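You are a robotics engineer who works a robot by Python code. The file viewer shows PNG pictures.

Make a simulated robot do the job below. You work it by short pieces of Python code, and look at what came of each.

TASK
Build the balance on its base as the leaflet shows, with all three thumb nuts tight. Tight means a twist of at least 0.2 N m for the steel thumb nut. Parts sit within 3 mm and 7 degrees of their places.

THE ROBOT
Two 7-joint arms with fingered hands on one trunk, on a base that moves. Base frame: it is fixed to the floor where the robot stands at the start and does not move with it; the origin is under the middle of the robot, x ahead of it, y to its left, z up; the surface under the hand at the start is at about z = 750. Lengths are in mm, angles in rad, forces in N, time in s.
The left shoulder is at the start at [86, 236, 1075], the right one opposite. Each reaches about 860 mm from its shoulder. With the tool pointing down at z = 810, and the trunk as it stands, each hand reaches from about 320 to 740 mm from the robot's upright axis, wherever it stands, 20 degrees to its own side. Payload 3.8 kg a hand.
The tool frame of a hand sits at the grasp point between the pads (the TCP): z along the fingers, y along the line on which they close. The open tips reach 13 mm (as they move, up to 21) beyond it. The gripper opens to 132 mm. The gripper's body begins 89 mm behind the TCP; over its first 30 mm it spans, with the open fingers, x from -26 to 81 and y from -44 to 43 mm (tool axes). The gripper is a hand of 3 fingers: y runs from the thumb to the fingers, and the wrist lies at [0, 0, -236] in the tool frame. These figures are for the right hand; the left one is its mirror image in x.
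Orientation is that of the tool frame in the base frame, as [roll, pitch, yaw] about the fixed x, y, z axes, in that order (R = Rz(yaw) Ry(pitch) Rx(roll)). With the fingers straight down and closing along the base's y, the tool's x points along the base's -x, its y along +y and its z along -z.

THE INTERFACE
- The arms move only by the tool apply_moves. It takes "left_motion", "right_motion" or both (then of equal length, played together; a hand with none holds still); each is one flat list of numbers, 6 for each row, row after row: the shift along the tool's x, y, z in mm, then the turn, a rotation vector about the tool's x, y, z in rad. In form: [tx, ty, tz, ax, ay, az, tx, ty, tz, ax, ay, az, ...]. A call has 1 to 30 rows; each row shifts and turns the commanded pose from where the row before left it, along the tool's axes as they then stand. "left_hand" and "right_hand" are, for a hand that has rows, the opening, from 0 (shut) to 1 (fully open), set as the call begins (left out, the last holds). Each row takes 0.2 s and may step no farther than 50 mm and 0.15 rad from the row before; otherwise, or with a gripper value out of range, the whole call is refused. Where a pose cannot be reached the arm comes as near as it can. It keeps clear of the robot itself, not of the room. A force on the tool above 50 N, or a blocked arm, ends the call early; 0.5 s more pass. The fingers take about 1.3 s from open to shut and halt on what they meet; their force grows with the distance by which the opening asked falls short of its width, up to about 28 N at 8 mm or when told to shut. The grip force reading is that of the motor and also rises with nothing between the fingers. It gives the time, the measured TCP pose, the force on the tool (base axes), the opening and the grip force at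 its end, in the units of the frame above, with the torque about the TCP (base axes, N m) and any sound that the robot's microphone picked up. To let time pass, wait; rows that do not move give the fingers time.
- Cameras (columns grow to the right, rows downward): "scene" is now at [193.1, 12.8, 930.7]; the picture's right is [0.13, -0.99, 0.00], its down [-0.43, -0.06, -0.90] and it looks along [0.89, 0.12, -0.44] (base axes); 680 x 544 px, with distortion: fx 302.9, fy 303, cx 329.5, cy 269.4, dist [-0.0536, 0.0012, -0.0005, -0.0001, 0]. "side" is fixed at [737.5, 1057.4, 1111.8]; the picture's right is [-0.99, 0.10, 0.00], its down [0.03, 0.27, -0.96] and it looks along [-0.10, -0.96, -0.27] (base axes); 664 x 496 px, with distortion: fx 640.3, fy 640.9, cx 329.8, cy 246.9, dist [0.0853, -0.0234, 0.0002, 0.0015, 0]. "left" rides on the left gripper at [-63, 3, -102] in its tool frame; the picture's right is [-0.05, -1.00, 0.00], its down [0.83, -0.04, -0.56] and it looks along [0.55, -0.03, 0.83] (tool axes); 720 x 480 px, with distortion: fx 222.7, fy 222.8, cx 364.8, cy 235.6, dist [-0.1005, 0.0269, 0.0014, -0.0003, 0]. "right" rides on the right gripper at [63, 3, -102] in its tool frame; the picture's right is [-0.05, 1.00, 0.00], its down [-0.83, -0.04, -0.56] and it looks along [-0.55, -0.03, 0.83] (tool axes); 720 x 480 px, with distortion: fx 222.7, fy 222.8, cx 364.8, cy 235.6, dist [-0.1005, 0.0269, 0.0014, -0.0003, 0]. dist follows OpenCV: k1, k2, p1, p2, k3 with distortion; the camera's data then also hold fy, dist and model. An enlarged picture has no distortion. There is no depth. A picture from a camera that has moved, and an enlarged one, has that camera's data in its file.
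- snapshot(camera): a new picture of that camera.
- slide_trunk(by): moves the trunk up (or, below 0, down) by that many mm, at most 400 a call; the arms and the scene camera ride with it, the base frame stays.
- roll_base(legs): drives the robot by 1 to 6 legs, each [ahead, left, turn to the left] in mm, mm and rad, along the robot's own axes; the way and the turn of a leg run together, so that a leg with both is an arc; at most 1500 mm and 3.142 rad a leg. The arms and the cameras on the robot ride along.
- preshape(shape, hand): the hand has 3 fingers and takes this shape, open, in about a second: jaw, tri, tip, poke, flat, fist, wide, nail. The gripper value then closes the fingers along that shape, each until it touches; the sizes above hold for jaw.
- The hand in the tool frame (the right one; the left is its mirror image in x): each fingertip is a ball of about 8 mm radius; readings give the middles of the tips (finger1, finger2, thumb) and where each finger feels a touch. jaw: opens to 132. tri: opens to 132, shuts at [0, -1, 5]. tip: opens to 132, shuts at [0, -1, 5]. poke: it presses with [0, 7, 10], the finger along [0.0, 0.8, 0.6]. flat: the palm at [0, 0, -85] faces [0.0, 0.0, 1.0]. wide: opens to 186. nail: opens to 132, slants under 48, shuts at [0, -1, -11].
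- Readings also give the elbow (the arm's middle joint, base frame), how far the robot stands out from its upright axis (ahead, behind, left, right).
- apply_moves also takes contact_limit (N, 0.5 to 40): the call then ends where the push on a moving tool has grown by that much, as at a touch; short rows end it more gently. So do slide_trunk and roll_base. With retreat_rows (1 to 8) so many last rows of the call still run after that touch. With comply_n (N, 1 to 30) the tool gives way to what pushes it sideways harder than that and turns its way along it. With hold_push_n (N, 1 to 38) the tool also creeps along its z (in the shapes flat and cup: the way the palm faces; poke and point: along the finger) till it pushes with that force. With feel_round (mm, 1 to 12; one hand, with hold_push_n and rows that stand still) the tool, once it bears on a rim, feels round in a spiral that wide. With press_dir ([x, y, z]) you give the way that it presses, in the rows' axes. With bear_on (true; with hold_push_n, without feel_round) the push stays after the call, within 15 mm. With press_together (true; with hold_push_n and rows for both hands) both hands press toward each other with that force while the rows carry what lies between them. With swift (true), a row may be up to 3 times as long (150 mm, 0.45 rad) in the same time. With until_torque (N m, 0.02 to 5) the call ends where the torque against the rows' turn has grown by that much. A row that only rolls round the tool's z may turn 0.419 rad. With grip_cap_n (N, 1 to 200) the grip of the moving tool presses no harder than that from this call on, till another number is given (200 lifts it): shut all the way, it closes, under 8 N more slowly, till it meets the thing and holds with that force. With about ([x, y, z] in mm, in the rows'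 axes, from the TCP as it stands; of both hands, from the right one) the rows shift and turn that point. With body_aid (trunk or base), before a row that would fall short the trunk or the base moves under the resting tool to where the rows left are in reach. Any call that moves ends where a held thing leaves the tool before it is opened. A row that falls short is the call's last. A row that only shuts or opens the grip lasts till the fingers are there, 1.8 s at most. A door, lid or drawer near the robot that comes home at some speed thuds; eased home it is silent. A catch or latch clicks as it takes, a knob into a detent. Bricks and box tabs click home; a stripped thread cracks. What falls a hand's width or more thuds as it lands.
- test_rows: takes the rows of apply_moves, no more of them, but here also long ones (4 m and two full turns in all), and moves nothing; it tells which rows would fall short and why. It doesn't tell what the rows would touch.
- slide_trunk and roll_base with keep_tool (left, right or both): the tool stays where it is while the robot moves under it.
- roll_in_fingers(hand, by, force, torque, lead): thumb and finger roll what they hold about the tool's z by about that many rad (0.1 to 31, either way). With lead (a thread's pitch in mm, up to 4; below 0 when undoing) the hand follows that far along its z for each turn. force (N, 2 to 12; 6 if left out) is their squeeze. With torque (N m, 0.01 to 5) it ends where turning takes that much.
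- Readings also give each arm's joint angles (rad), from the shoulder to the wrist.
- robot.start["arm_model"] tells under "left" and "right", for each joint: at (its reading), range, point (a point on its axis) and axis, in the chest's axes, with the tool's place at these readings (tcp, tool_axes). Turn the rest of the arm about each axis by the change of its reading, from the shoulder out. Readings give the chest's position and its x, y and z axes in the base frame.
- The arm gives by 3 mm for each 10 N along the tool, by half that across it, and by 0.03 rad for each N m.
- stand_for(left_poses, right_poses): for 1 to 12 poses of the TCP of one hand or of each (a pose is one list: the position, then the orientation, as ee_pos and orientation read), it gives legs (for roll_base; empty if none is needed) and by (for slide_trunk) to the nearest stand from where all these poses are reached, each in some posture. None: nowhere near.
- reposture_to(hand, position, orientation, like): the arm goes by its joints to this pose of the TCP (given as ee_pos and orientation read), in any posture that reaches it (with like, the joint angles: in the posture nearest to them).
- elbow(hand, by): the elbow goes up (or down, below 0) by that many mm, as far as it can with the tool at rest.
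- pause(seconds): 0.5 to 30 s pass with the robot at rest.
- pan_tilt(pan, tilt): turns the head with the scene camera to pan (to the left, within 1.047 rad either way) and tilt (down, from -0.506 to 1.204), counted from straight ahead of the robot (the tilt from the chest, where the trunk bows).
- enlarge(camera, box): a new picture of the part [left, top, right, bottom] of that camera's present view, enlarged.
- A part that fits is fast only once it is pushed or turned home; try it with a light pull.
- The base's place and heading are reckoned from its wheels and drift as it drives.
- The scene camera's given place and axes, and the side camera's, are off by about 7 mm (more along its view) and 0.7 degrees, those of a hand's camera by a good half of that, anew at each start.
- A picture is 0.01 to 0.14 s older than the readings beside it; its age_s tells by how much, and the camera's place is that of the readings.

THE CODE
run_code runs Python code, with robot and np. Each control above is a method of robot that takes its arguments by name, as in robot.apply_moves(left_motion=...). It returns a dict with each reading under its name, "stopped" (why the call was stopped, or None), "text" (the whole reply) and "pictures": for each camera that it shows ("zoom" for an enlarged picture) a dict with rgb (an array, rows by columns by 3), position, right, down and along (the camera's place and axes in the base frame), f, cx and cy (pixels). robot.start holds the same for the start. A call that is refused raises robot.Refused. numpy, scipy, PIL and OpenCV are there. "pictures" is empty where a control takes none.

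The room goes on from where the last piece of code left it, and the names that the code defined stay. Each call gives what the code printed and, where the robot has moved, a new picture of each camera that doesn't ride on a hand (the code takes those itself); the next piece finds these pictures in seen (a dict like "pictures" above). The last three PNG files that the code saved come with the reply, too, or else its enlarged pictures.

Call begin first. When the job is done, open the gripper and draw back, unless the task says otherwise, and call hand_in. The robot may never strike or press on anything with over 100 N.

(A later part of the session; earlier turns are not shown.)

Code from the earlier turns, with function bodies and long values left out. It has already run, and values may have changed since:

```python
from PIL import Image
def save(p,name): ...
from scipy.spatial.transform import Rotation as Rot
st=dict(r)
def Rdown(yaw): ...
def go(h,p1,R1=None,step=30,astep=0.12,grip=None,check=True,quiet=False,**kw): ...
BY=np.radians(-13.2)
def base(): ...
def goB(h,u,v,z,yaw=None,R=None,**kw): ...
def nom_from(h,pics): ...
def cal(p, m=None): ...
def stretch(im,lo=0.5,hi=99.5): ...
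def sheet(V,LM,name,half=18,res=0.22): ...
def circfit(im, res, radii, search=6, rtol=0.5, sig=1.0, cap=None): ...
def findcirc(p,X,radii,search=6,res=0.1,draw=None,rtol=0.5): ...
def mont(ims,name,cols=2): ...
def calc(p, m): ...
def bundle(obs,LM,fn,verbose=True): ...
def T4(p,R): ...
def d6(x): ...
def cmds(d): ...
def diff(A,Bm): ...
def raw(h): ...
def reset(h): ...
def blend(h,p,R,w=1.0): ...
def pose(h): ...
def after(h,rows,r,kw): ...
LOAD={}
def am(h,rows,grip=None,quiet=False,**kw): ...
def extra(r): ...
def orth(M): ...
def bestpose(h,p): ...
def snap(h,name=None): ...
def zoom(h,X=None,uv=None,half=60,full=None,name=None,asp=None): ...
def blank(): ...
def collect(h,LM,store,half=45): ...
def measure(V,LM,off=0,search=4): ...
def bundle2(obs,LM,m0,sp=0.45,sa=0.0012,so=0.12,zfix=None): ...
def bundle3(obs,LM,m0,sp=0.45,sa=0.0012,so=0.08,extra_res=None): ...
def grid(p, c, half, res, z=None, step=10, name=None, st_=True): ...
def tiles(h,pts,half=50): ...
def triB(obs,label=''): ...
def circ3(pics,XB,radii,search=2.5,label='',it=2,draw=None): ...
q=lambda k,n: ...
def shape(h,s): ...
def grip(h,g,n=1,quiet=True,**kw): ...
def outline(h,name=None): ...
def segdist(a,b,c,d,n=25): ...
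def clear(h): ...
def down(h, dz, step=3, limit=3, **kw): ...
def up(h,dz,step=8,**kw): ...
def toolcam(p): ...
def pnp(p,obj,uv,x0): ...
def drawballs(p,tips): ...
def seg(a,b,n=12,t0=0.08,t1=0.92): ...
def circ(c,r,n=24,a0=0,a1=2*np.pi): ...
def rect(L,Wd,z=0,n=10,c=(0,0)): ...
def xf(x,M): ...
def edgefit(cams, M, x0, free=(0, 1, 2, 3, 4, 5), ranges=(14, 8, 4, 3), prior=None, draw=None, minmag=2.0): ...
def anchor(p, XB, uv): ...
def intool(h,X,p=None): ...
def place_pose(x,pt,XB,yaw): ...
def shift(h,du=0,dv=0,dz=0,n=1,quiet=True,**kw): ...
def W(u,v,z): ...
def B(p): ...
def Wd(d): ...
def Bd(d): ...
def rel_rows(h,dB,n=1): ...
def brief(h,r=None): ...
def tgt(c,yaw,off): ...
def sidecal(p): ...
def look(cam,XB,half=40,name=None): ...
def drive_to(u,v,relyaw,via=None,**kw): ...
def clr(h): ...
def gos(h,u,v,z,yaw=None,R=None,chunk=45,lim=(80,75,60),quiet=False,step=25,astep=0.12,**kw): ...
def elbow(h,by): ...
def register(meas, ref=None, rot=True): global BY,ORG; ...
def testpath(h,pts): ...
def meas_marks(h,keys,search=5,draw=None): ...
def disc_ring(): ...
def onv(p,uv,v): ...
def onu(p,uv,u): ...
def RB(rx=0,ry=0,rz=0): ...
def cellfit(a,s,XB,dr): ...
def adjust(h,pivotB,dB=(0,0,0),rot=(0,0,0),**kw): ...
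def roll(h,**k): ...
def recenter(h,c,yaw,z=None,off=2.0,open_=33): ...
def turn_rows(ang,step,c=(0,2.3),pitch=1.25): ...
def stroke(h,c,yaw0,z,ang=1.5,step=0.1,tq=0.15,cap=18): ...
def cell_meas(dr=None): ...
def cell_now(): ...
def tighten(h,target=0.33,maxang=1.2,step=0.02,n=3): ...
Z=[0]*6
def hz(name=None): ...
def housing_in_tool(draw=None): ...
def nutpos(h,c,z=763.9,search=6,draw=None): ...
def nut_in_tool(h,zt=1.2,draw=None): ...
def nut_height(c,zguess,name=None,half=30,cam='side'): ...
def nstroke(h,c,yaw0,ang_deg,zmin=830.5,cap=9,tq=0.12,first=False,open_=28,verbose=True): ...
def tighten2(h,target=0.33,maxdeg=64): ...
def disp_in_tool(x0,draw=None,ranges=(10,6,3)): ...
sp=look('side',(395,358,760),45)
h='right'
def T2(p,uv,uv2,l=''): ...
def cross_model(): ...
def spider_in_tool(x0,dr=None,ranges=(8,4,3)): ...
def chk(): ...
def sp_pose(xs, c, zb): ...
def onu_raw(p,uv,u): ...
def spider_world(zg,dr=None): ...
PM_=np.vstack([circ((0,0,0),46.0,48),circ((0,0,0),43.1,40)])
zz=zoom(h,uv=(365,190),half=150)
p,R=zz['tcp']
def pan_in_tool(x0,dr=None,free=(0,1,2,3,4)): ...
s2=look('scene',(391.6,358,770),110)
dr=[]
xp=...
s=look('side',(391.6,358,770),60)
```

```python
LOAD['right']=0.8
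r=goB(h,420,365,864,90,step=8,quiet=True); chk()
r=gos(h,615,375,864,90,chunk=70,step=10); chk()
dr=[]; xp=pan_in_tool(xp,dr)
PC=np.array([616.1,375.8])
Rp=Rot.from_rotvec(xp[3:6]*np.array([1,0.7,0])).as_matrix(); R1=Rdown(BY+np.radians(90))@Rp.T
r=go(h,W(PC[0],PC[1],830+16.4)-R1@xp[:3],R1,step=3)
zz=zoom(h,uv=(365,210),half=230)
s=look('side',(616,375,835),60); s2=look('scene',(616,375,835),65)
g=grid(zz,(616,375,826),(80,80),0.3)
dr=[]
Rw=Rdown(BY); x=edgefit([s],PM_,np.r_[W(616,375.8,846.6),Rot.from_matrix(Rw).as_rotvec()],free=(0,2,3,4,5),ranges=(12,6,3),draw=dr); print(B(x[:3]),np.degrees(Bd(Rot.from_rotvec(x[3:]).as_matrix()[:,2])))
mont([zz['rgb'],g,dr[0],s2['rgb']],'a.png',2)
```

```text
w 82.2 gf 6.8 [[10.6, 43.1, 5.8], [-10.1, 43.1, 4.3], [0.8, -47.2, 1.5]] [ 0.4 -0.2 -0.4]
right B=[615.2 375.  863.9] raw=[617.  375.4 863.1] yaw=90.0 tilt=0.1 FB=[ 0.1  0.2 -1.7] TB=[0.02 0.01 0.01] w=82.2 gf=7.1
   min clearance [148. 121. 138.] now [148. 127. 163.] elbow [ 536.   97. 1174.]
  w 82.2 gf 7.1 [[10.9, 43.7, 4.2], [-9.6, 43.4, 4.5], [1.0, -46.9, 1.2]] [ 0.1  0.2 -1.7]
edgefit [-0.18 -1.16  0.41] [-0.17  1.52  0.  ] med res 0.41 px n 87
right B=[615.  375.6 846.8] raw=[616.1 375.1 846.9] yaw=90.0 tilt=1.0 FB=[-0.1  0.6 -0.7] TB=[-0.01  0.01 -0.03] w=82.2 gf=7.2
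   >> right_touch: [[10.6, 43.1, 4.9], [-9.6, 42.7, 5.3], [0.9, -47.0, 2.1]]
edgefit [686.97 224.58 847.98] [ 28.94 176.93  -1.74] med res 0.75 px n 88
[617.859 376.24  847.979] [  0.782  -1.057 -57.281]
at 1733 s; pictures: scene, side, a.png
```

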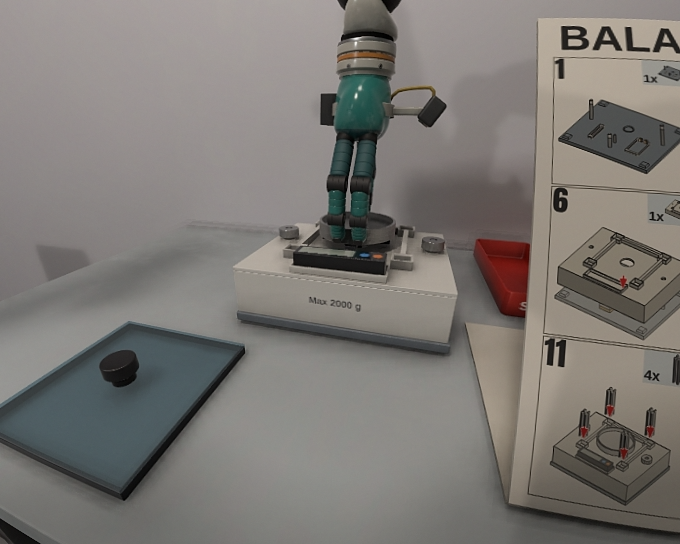

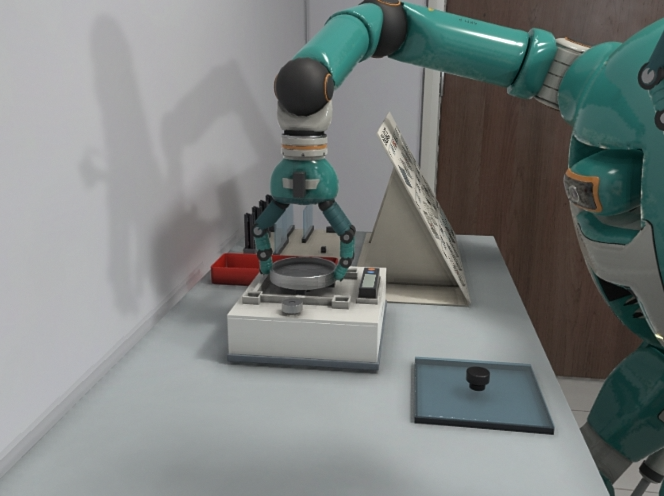

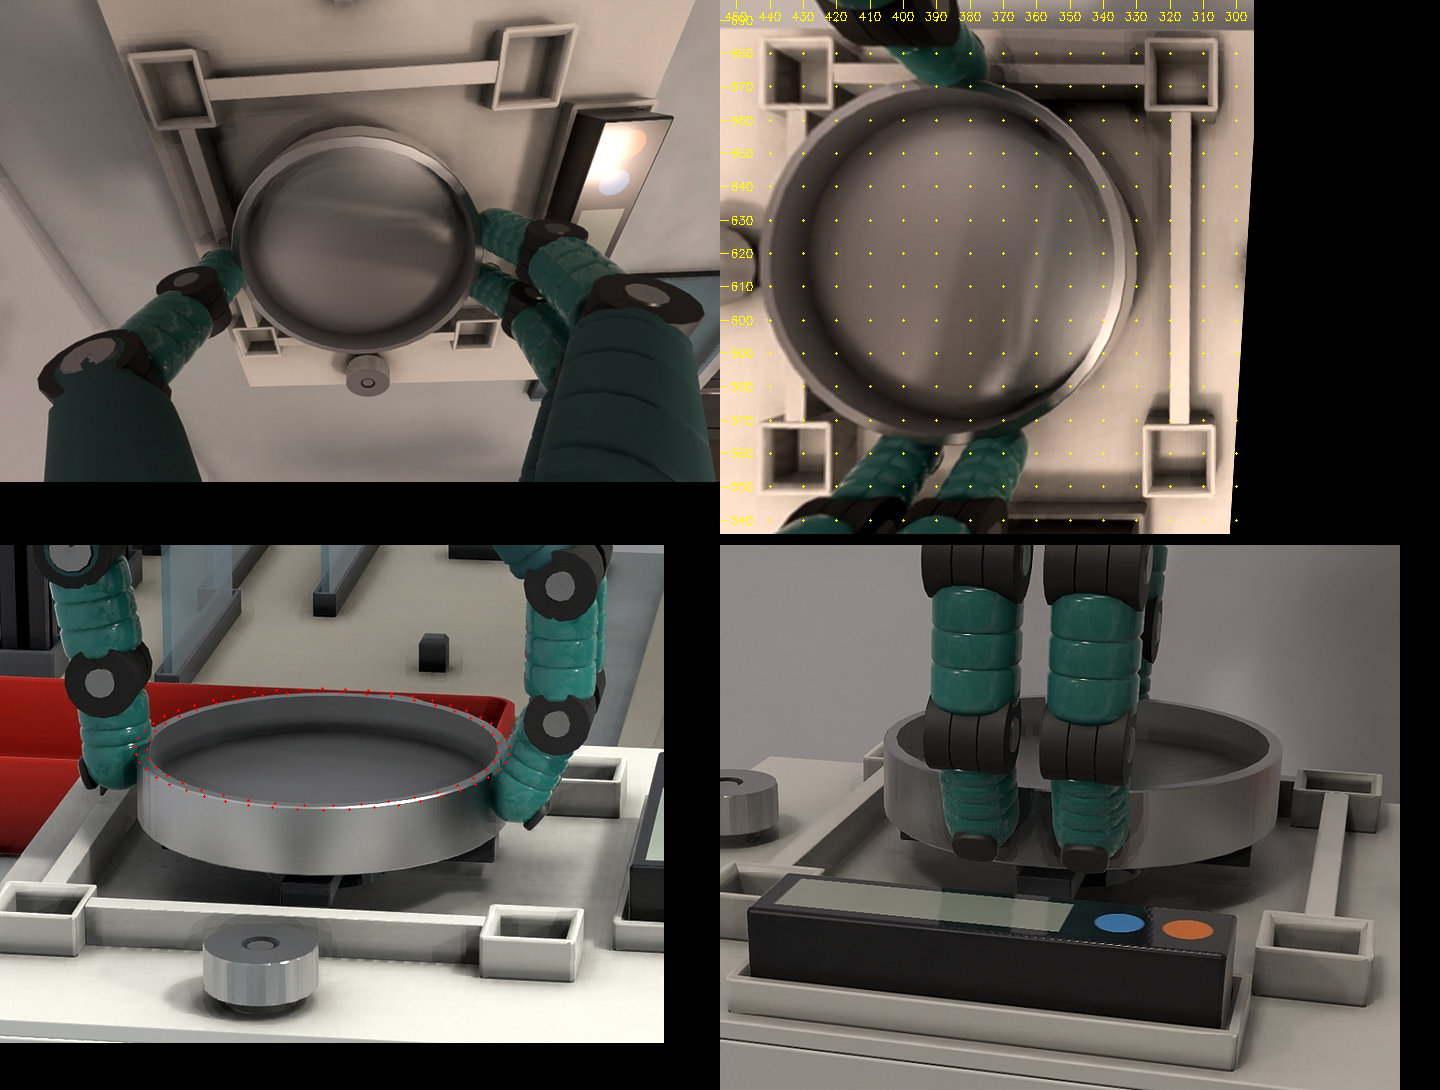

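```python
r=shift(h,-1.7,0,0)
r=adjust(h,(616,375.8,835),(0,0,0),(0,0.5,0),quiet=True)
r=down(h,11,step=1,limit=3); chk()
s=look('side',(616,375,832),60); s2=look('scene',(616,375,832),65)
dr=[]
x=edgefit([s],PM_,np.r_[W(616,375.8,841),Rot.from_matrix(Rw).as_rotvec()],free=(0,2,3,4,5),ranges=(12,6,3),draw=dr); print(B(x[:3]),np.degrees(Bd(Rot.from_rotvec(x[3:]).as_matrix()[:,2])))
mont([dr[0],s2['rgb']],'a.png',2)
```

```text
right B=[614.7 378.  838.7] raw=[614.7 378.  838.7] yaw=89.9 tilt=1.0 FB=[-1.1 -1.2  0.4] TB=[-0.01 -0.06 -0.03] w=82.1 gf=6.7 STOP
   >> right_touch: [[11.5, 43.2, 4.6], [-9.7, 43.2, 4.5], [0.8, -47.6, 4.9]] | stopped in row 9 (right hand): the force on the tool changed by as much as was asked; the commanded pose now lies on the row's line, as far along as the tool got
  w 82.1 gf 6.7 [[11.5, 43.2, 4.6], [-9.7, 43.2, 4.5], [0.8, -47.6, 4.9]] [-1.1 -1.2  0.4]
edgefit [685.25 224.58 838.89] [ -1.43 180.09  -0.2 ] med res 0.47 px n 87
[616.184 375.844 838.887] [ -0.059  -0.145 -57.296]
at 1736 s; pictures: scene, side, a.png
```

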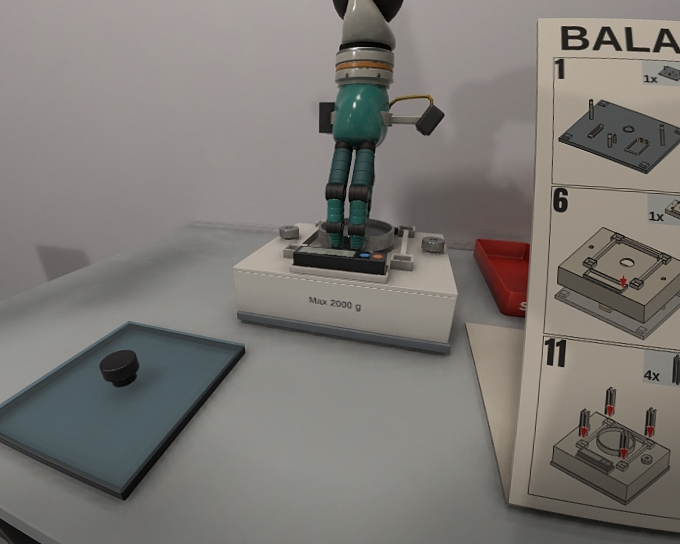

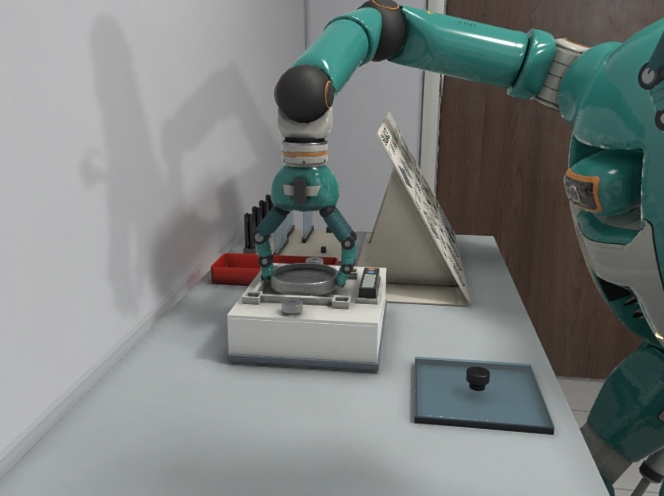

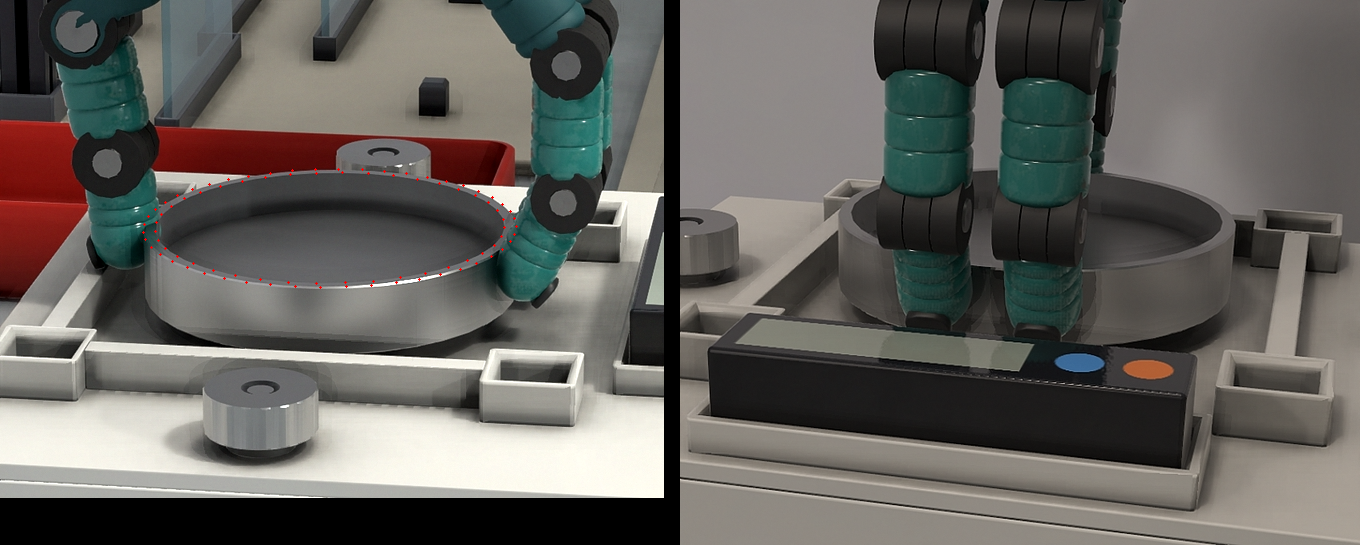

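```python
r=grip(h,97/132,n=4); LOAD['right']=0; reset(h); brief(h); extra(r)
r=up(h,30,step=3)
r=goB(h,616,375,885,90,step=8,quiet=True)
zz=zoom(h,uv=(365,190),half=200); s=look('side',(616,375,832),60); dr=[]
x=edgefit([cal(zz),s],PM_,np.r_[W(616,375.8,838.5),Rot.from_matrix(Rw).as_rotvec()],ranges=(10,5,3),draw=dr); print(B(x[:3]),np.degrees(Bd(Rot.from_rotvec(x[3:]).as_matrix()[:,2])))
SOCK={'FL':(558.8,433.0),'FR':(558.4,317.3),'BL':(674.5,432.6),'BR':(674.1,316.9)}
SM=np.vstack([rect(21.6,21.6,0,5,c=(-(SOCK[k][0]-616.45),SOCK[k][1]-374.95)) for k in SOCK])
xh=edgefit([cal(zz)],SM,np.r_[W(616.45,374.95,825.6),Rot.from_matrix(Rw).as_rotvec()],ranges=(6,3),draw=dr); print('sockets centre',B(xh[:3]))
xq=edgefit([cal(zz)],PM_,np.r_[W(616,375.8,838.5),Rot.from_matrix(Rw).as_rotvec()],free=(0,1,2),ranges=(8,4,2)); print('pan, same picture',B(xq[:3]))
mont(dr,'a.png',2)
```

```text
right B=[614.7 378.  838.8] raw=[614.7 378.  838.8] yaw=89.9 tilt=1.0 FB=[ 0.3 -0.4  0.1] TB=[ 0.01 -0.04  0.  ] w=97.1 gf=0.0
   >> left_mean force: [0.19, 0.23, -0.06] | right_mean force: [0.14, -0.05, 0.31]
right B=[614.2 377.4 869.1] raw=[613.8 376.7 869.3] yaw=89.9 tilt=1.0 FB=[ 0.6  0.2 -0.8] TB=[-0.02 -0.01  0.01] w=97.1 gf=0.1
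edgefit [685.07 225.72 839.16] [ 32.32 176.71  -0.68] med res 0.45 px n 176
[615.75  376.908 839.164] [  0.378  -0.413 -57.293]
edgefit [686.12 224.32 825.13] [ 21.26 178.54  -1.23] med res 0.46 px n 80
sockets centre [617.096 375.784 825.129]
edgefit [685.37 226.33 837.44] [ 20.87 178.79   0.  ] med res 0.05 px n 87
pan, same picture [615.9   377.567 837.437]
at 1741 s; pictures: scene, side, a.png
```

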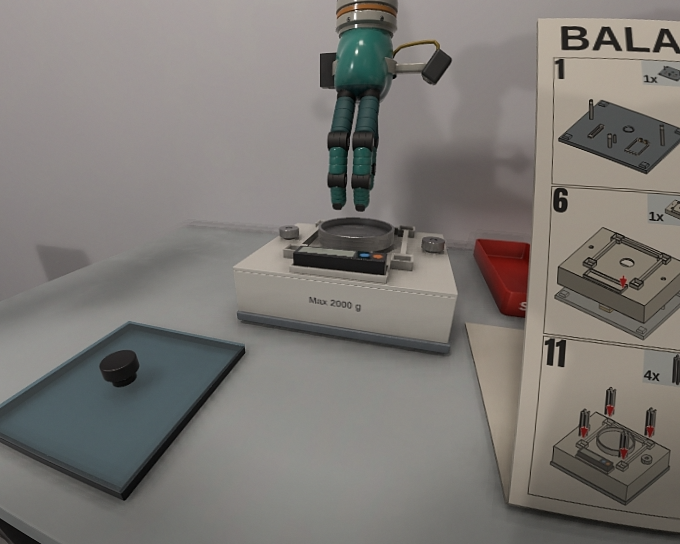

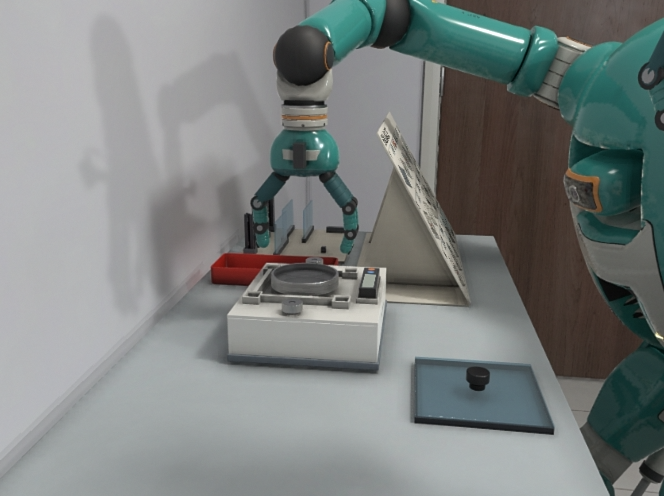

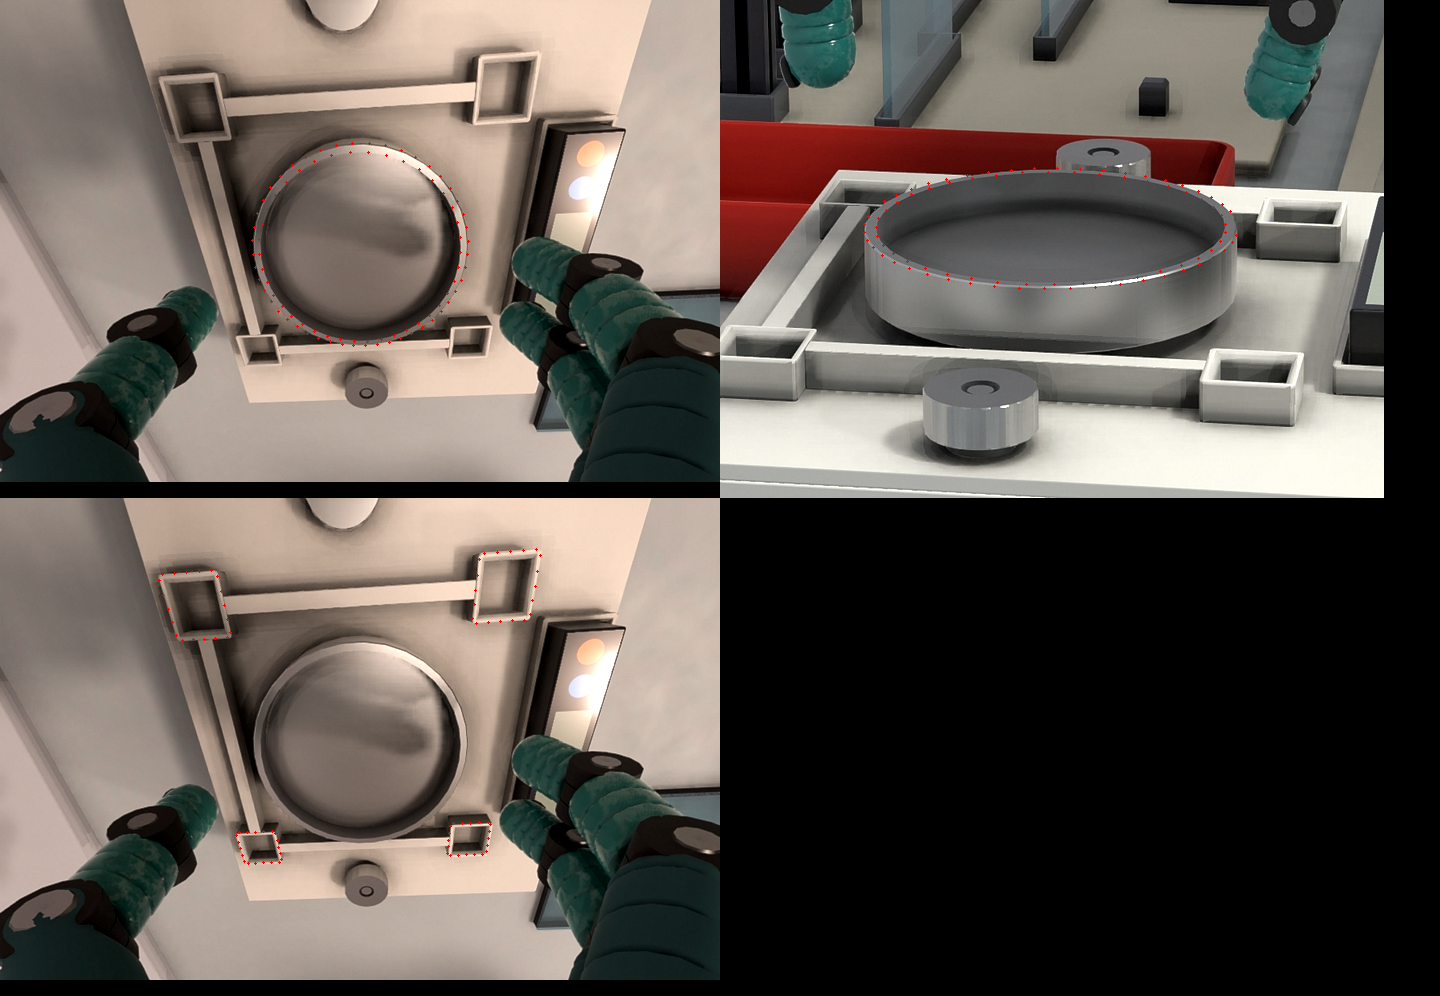

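```python
def pan_vs_nuts(label=''):
    zz=zoom(h,X=W(616,375,835),half=190)
    q=cal(zz)
    xq=edgefit([q],PM_,np.r_[W(616,375.8,838.5),Rot.from_matrix(Rw).as_rotvec()],free=(0,1,2),ranges=(8,4,2))
    xh=edgefit([q],SM,np.r_[W(616.45,374.95,825.6),Rot.from_matrix(Rw).as_rotvec()],ranges=(6,3))
    m=meas_marks(h,['NL','NR'])
    print(label,'pan',B(xq[:3]).round(2),'sockets',B(xh[:3]).round(2),'nuts',{k:B(v).round(2) for k,v in m.items()})
    return B(xq[:3]),B(xh[:3]),m,zz
r=grip(h,1.0,n=1)
r=goB(h,660,375,900,0,step=10,quiet=True)
a,b,m,zz=pan_vs_nuts(); save(zz,'a.png')
print('pan - nuts mid',a[:2]-(B(m['NL'])+B(m['NR']))[:2]/2,'pan - sockets',a-b)
```

```text
edgefit [683.97 225.8  838.07] [ 20.87 178.79   0.  ] med res 0.04 px n 88
edgefit [684.76 224.33 826.01] [ 21.1  178.68  -0.69] med res 0.42 px n 73
 pan [614.65 376.73 838.07] sockets [615.76 375.49 826.01] nuts {'NL': array([616.15, 465.53, 829.7 ]), 'NR': array([615.24, 284.8 , 829.7 ])}
pan - nuts mid [-1.038  1.565] pan - sockets [-1.108  1.247 12.065]
at 1745 s; pictures: scene, side, a.png
```

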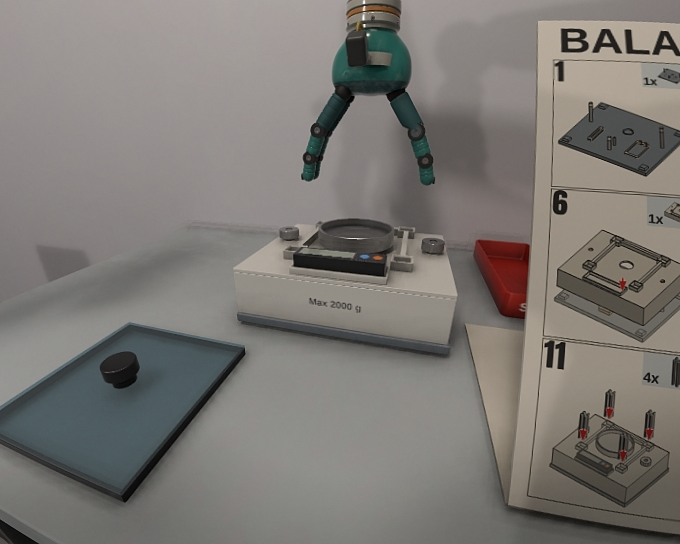

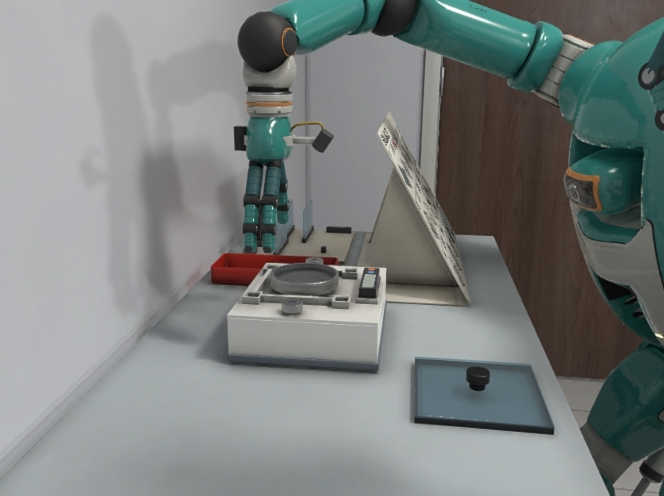

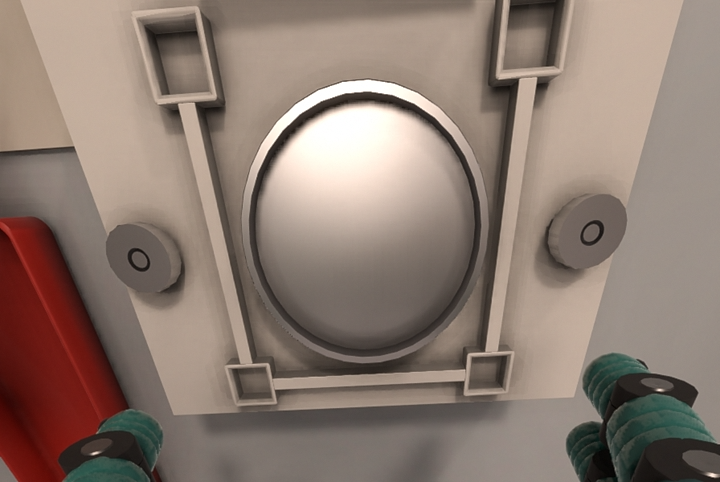

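```python
r=grip(h,100/132,n=1)
t=tgt((615.4,376.6),35,(-0.2,0.3))
r=goB(h,t[0],t[1],862,35,step=8,quiet=True)
xp=pan_in_tool([0,0,23.7,0,0,0],free=(0,1,2))
r=am(h,[[xp[0]+0.2,xp[1]-0.3,0,0,0,0]],quiet=True)
r=down(h,xp[2]-2.3,step=3,limit=3)
xp=pan_in_tool([0,0,2.3,0,0,0],free=(0,1,2))
r=am(h,[[xp[0]+0.2,xp[1]-0.3,0,0,0,0]],quiet=True)
r=grip(h,90/132,n=3); r=grip(h,85.5/132,n=5); chk(); xp=pan_in_tool(xp,free=(0,1,2))
r=grip(h,100/132,n=3); r=up(h,25,step=4); r=grip(h,1.0,n=1)
r=goB(h,660,375,900,0,step=10,quiet=True)
a,b,m,zz=pan_vs_nuts(); save(zz,'a.png')
print('pan - nuts mid',a[:2]-(B(m['NL'])+B(m['NR']))[:2]/2,'pan - sockets',a-b)
```

```text
edgefit [-0.02  1.01 23.88] [0. 0. 0.] med res 0.04 px n 88
right B=[614.7 376.6 840.6] raw=[615.  376.4 841. ] yaw=35.0 tilt=0.2 FB=[ 1.1 -0.3 -0.9] TB=[0.01 0.   0.03] w=98.8 gf=0.0
edgefit [ 0.17 -0.8   1.96] [0. 0. 0.] med res 0.09 px n 87
  w 86.1 gf 0.0 [[9.2, 44.8, 5.3], [-10.8, 43.6, 5.2], [-1.3, -45.9, 4.0]] [ 1.2  1.  -0.6]
edgefit [-0.43 -0.53  1.93] [0. 0. 0.] med res 0.06 px n 88
right B=[615.  375.5 865.4] raw=[614.8 374.7 864.7] yaw=35.0 tilt=0.2 FB=[ 0.6  0.  -0.4] TB=[ 0.    0.   -0.01] w=101.0 gf=0.1
edgefit [684.64 224.6  837.77] [ 20.87 178.79   0.  ] med res 0.06 px n 88
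edgefit [684.96 223.91 825.92] [ 21.22 178.76  -0.46] med res 0.27 px n 73
 pan [615.58 375.72 837.77] sockets [616.06 375.12 825.92] nuts {'NL': array([616.5 , 464.99, 829.7 ]), 'NR': array([615.35, 284.56, 829.7 ])}
pan - nuts mid [-0.345  0.942] pan - sockets [-0.477  0.596 11.845]
at 1761 s; pictures: scene, side, a.png
```

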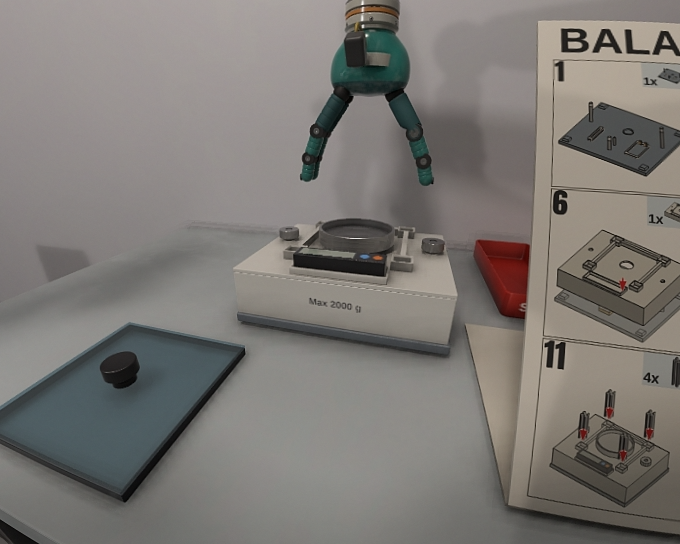

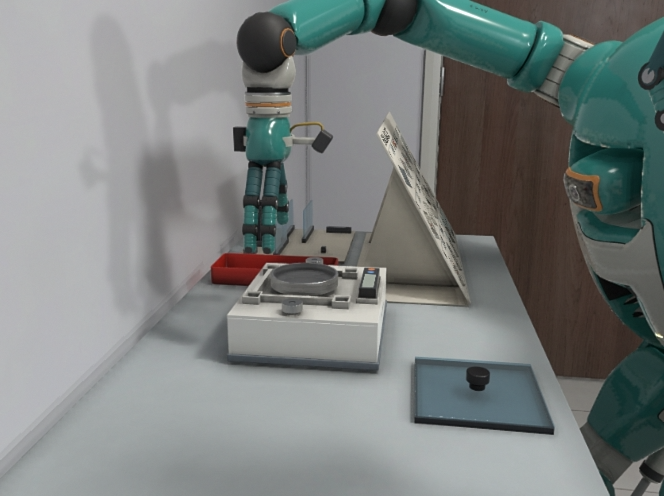

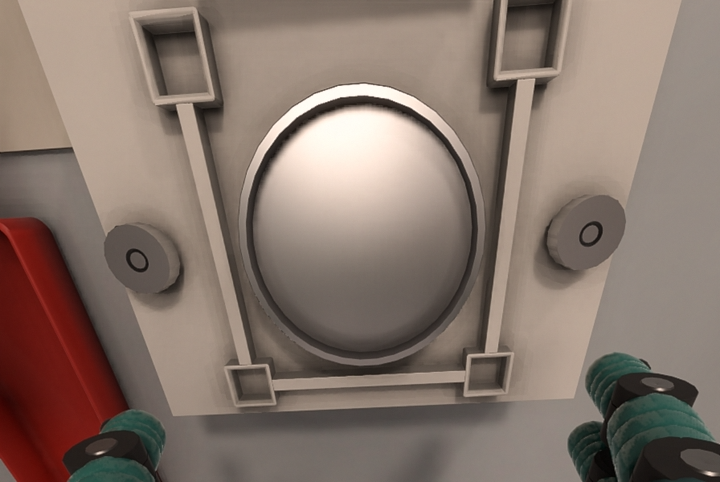

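```python
r=shape(h,'tip'); r=grip(h,28/132,n=1)
for v in (27,-149):
    testpath(h,[(690,200,930,0),(760,v,930,0),(782,v,880,0),(782,v,826,0)])
r=gos(h,690,200,930,0,quiet=True)
r=gos(h,760,27,930,0,quiet=True)
r=gos(h,778,27,875,0)
zz=zoom(h,X=W(782,27,815),half=70,name='a.png'); PO1=zz
s=look('side',(782,27,815),45)
g=grid(zz,(782,27,837.3),(16,16),0.06,step=5)
mont([s['rgb'],g],'b.png')
```

```text
every row is in reach
every row is in reach
right B=[778.1  27.  875. ] raw=[779.4  27.1 875.6] yaw=-0.0 tilt=0.3 FB=[ 0.1 -0.8  1.2] TB=[ 0.01 -0.01  0.02] w=28.9 gf=0.0
   min clearance [157. 149. 241.] now [157. 149. 251.] elbow [ 507.  -78. 1176.]
at 1774 s; pictures: scene, side, a.png, b.png
```

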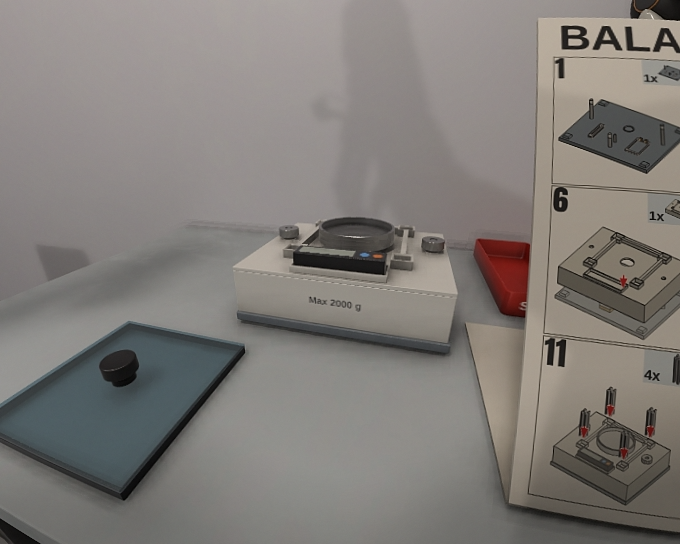

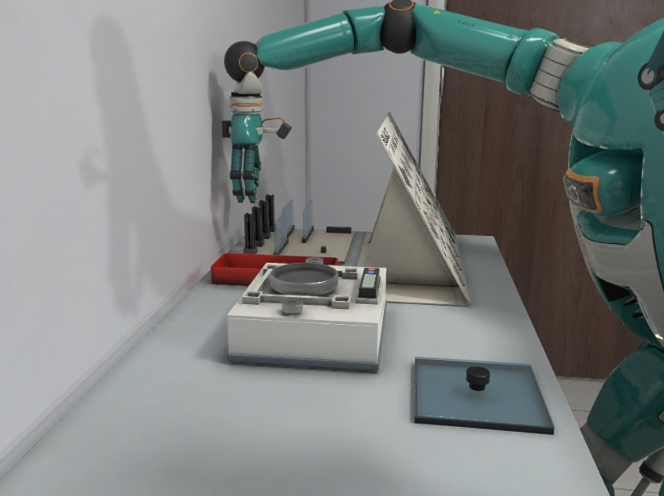

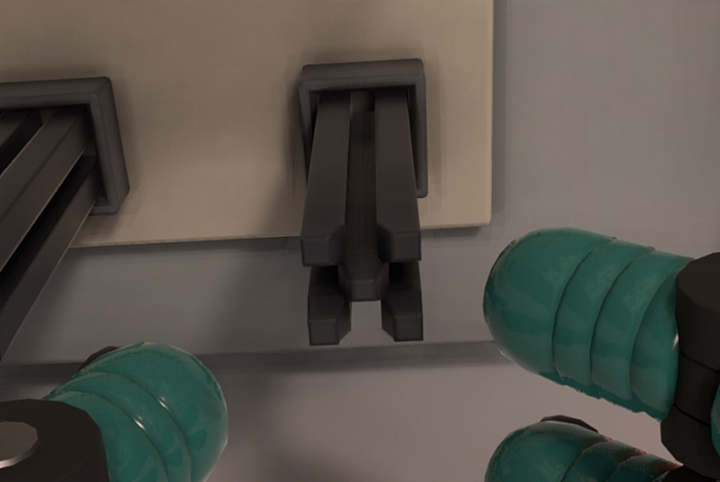

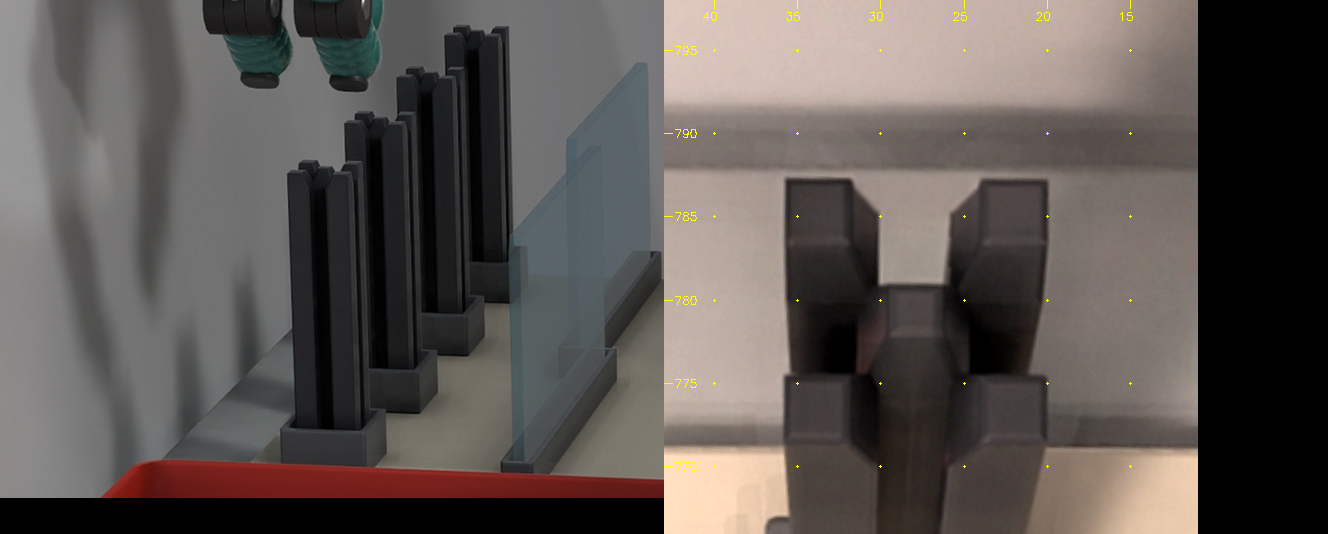

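```python
triB([(PO1,(423,341)),(s,(288,171))],'+u+v'); triB([(PO1,(420,231)),(s,(353,173))],'-u+v'); triB([(PO1,(425,60)),(s,(367,434))],'socket -u+v?')
print(onv(s,(281,428),38.5),onv(s,(367,432),38.5))
PW=7.85
def post_model(L=82.0,zs=(8,60),n=8):
    # frame: origin at the top's middle, z down the post; outer edges of the four corner pads and the silhouette edges facing the camera (+x)
    M=[]
    for sy in(-1,1):
        M.append(seg((-PW,sy*PW,0),(-PW+3.8,sy*PW,0),3,0.2,0.8)); M.append(seg((PW,sy*PW,0),(PW-3.8,sy*PW,0),3,0.2,0.8))
        M.append(seg((-PW,sy*PW,0),(-PW,sy*(PW-3.8),0),4,0.15,0.85))
        M.append(seg((PW,sy*PW,zs[0]),(PW,sy*PW,zs[1]),n,0,1))
    return np.vstack(M)
POM=post_model()
dr=[]
p,R=PO1['tcp']; o=R.T@(W(779.4,27.8,837.3)-p)
xo=edgefit([toolcam(PO1)],POM,np.r_[o,0,0,0],free=(0,1),ranges=(8,4,2),draw=dr); Image.fromarray(dr[0]).save('a.png')
```

```text
+u+v [788.96  35.91 836.78] [1.13, 1.13]
-u+v [772.25  35.91 837.08] [0.64, 0.64]
socket -u+v? [768.2   39.84 768.28] [2.03, 2.03]
[793.53   38.5   768.933] [770.561  38.5   768.779]
edgefit [-1.    0.68 38.16] [0. 0. 0.] med res 0.03 px n 36
at 1774 s; pictures: a.png
```

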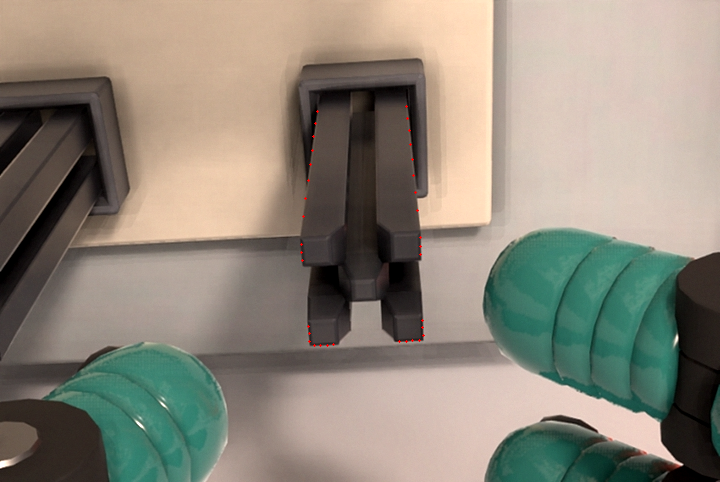

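```python
r=am(h,[[xo[0]-0.3,xo[1]-0.3,0,0,0,0]],quiet=True)
r=down(h,38.2+9,step=4,limit=3); print(clear(h))
def post_in_tool(x0,dr=None,free=(0,1),ranges=(10,5,2),M=None,prior=None):
    zz=zoom(h,uv=(365,195),half=115)
    return edgefit([toolcam(zz)],POM if M is None else M,x0,free=free,ranges=ranges,draw=dr,prior=prior)
dr=[]; xo=post_in_tool([0,0,-9,0,0,0],dr)
s=look('side',(782,27,825),32)
mont([dr[0],s['rgb']],'a.png')
```

```text
right B=[779.4  27.3 828.1] raw=[779.8  27.6 828.9] yaw=-0.1 tilt=0.3 FB=[0.2 0.7 0.1] TB=[ 0.   -0.02 -0.03] w=28.9 gf=0.2
leaflet top to axes: upper arm 136 forearm 124 hand 251; elbow [ 514.  -76. 1154.]
edgefit [-0.21 -0.13 -9.  ] [0. 0. 0.] med res 0.02 px n 36
at 1777 s; pictures: scene, side, a.png
```

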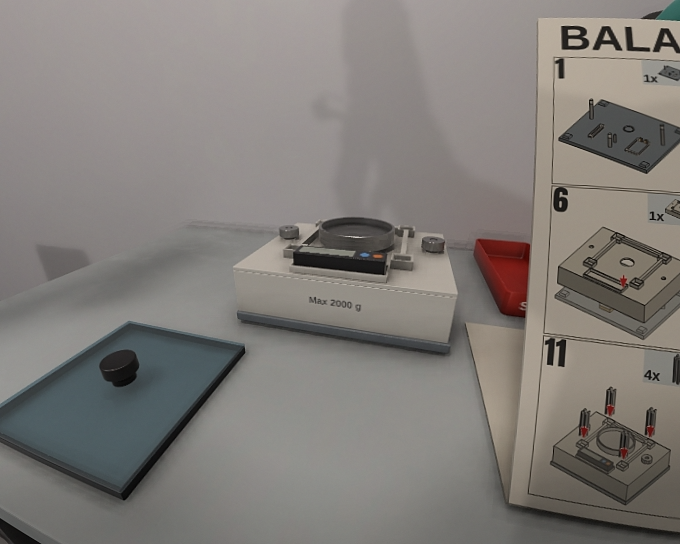

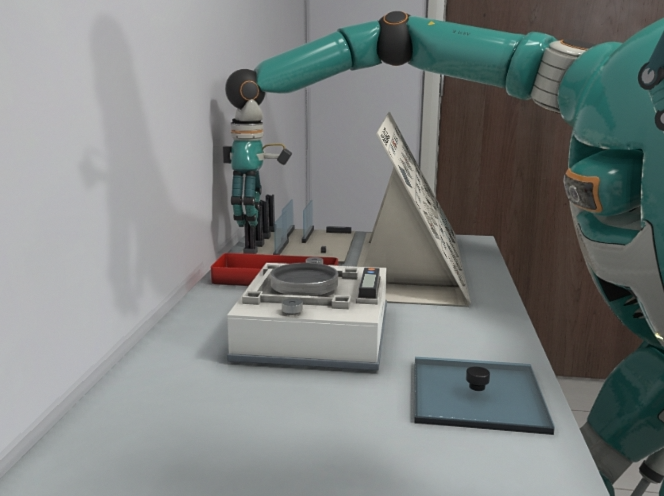

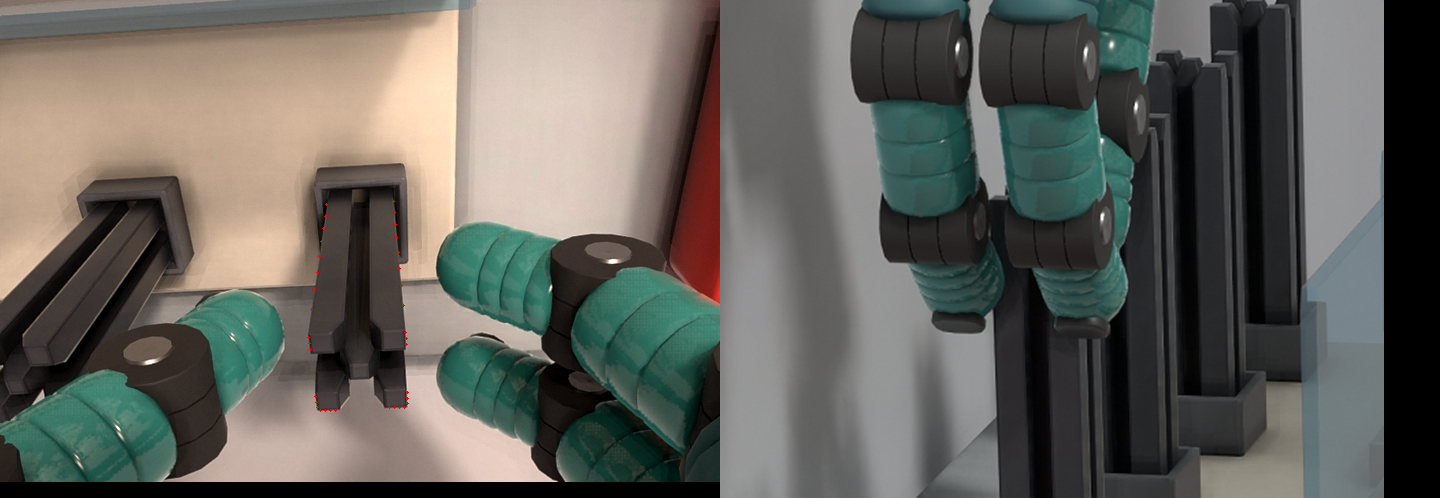

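```python
r=grip(h,12.5/132,n=4); chk()
r=grip(h,8.5/132,n=4); chk(); print(st['right_fingertips'])
r=up(h,6,step=1); chk()
dr=[]; xo=post_in_tool([0,0,-8.5,0,0,0],dr,free=(0,1,2,3))
for i in range(2):
    r=am(h,rel_rows(h,(0,0,3),1)+rel_rows(h,(0,0,-3),1)+[Z]*20,quiet=True); chk(); xo=post_in_tool(xo,dr,free=(0,1,2,3))
r=up(h,18,step=2); chk(); xo=post_in_tool(xo,dr,free=(0,1,2,3))
s=look('side',(782,27,820),45)
mont([dr[-1],s['rgb']],'a.png')
```

```text
w 13.5 gf 3.1 [[4.7, 10.9, 4.5], [-11.5, 9.1, 5.1], [0.7, -6.3, 3.7]] [ 0.7 -0.3  0.6]
  w 11.4 gf 13.7 [[3.5, 6.0, 1.4], [-10.5, 9.1, 3.3], [-0.7, -5.3, 2.2]] [-0.5 -0.9 -0.3]
[[11.8, 6.6, 3.4], [-11.5, 14.5, 4.4], [0.1, -10.0, 2.0]]
right B=[779.4  27.3 834.2] raw=[779.7  27.3 834.5] yaw=-0.1 tilt=0.3 FB=[ 0.5 -0.2 -1.5] TB=[ 0.03  0.01 -0.02] w=9.7 gf=3.3
   >> right_touch: [-, [-11.8, 7.9, 5.0], [-0.9, -6.7, 2.8]]
  w 9.7 gf 3.3 [None, [-11.8, 7.9, 5.0], [-0.9, -6.7, 2.8]] [ 0.5 -0.2 -1.5]
edgefit [ -0.61   0.91 -10.24] [0.28 0.   0.  ] med res 0.55 px n 33
  w 8.5 gf 1.1 [None, [-10.9, 7.9, 4.9], [-0.4, -8.7, 4.1]] [-0.1 -0.   0.8]
edgefit [  1.11   0.45 -12.55] [-0.82  0.    0.  ] med res 0.62 px n 30
  w 7.7 gf 0.6 [None, [-10.8, 9.0, 6.0], [-0.6, -7.1, 3.6]] [-0.3 -0.3 -0.2]
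edgefit [  1.23   0.82 -12.65] [-2.  0.  0.] med res 0.65 px n 29
right B=[779.4  27.1 852.3] raw=[778.8  27.5 852.1] yaw=-0.1 tilt=0.3 FB=[-0.3 -0.4 -0.7] TB=[ 0.01  0.02 -0.01] w=7.6 gf=0.9
   >> right_touch: [-, [-10.3, 7.8, 5.5], [-1.3, -7.3, 3.1]]
  w 7.6 gf 0.9 [None, [-10.3, 7.8, 5.5], [-1.3, -7.3, 3.1]] [-0.3 -0.4 -0.7]
edgefit [  0.77   1.31 -11.16] [-0.35  0.    0.  ] med res 0.38 px n 30
at 1794 s; pictures: scene, side, a.png
```

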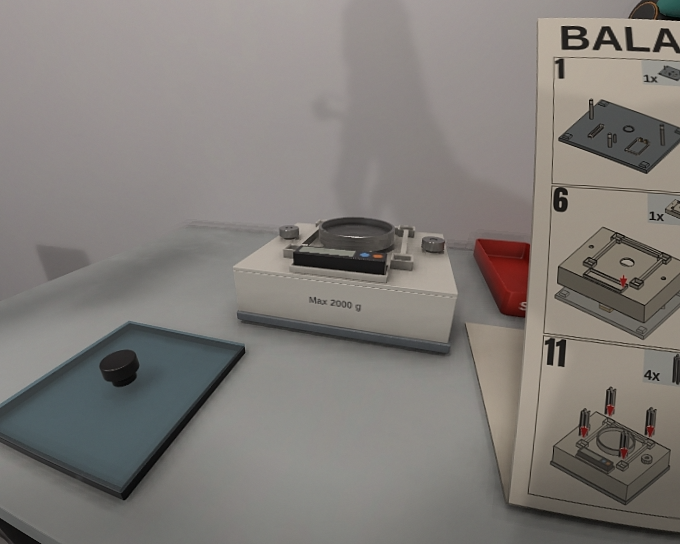

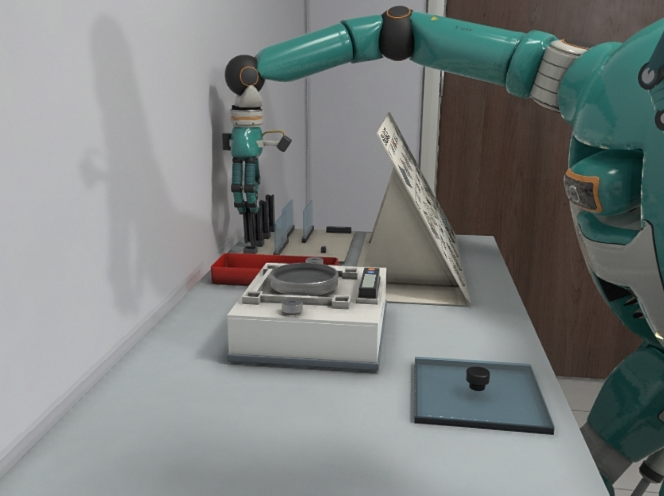

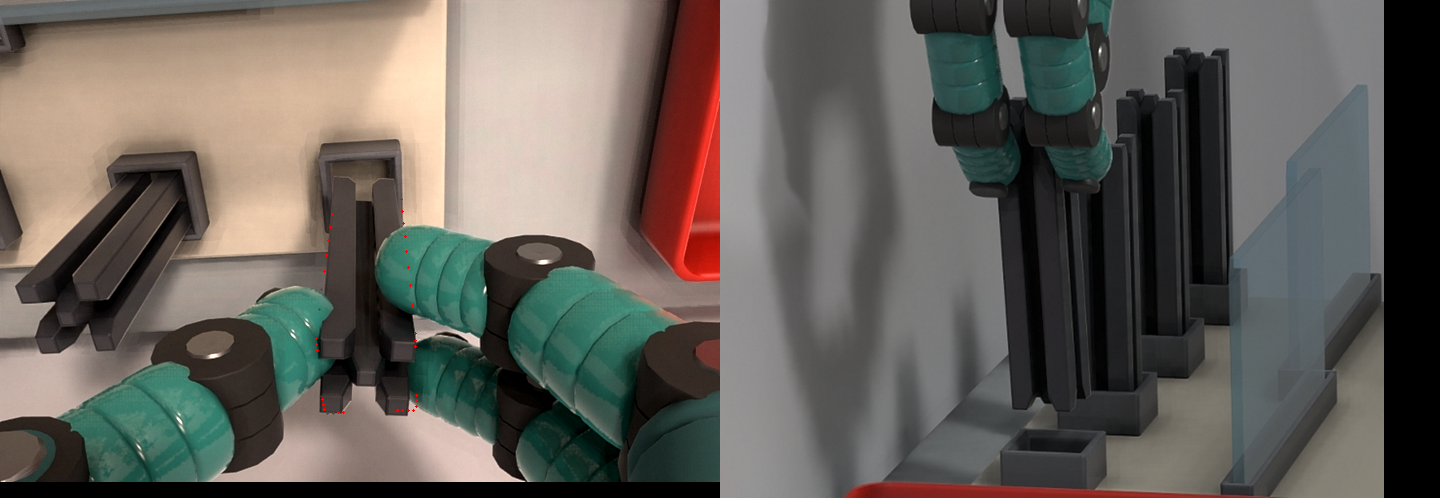

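```python
r=down(h,13,step=1,limit=3); chk()
zz=zoom(h,uv=(365,195),half=115); s=look('side',(782,27,805),45)
mont([zz['rgb'],s['rgb']],'a.png')
```

```text
right B=[779.4  27.1 839.4] raw=[778.8  28.  840.2] yaw=-0.1 tilt=0.3 FB=[-0.  -0.3 -0.3] TB=[-0.01  0.03  0.04] w=9.8 gf=2.7
   >> right_touch: [-, [-10.3, 6.9, 5.1], [-1.6, -6.7, 3.2]]
  w 9.8 gf 2.7 [None, [-10.3, 6.9, 5.1], [-1.6, -6.7, 3.2]] [-0.  -0.3 -0.3]
at 1797 s; pictures: scene, side, a.png
```

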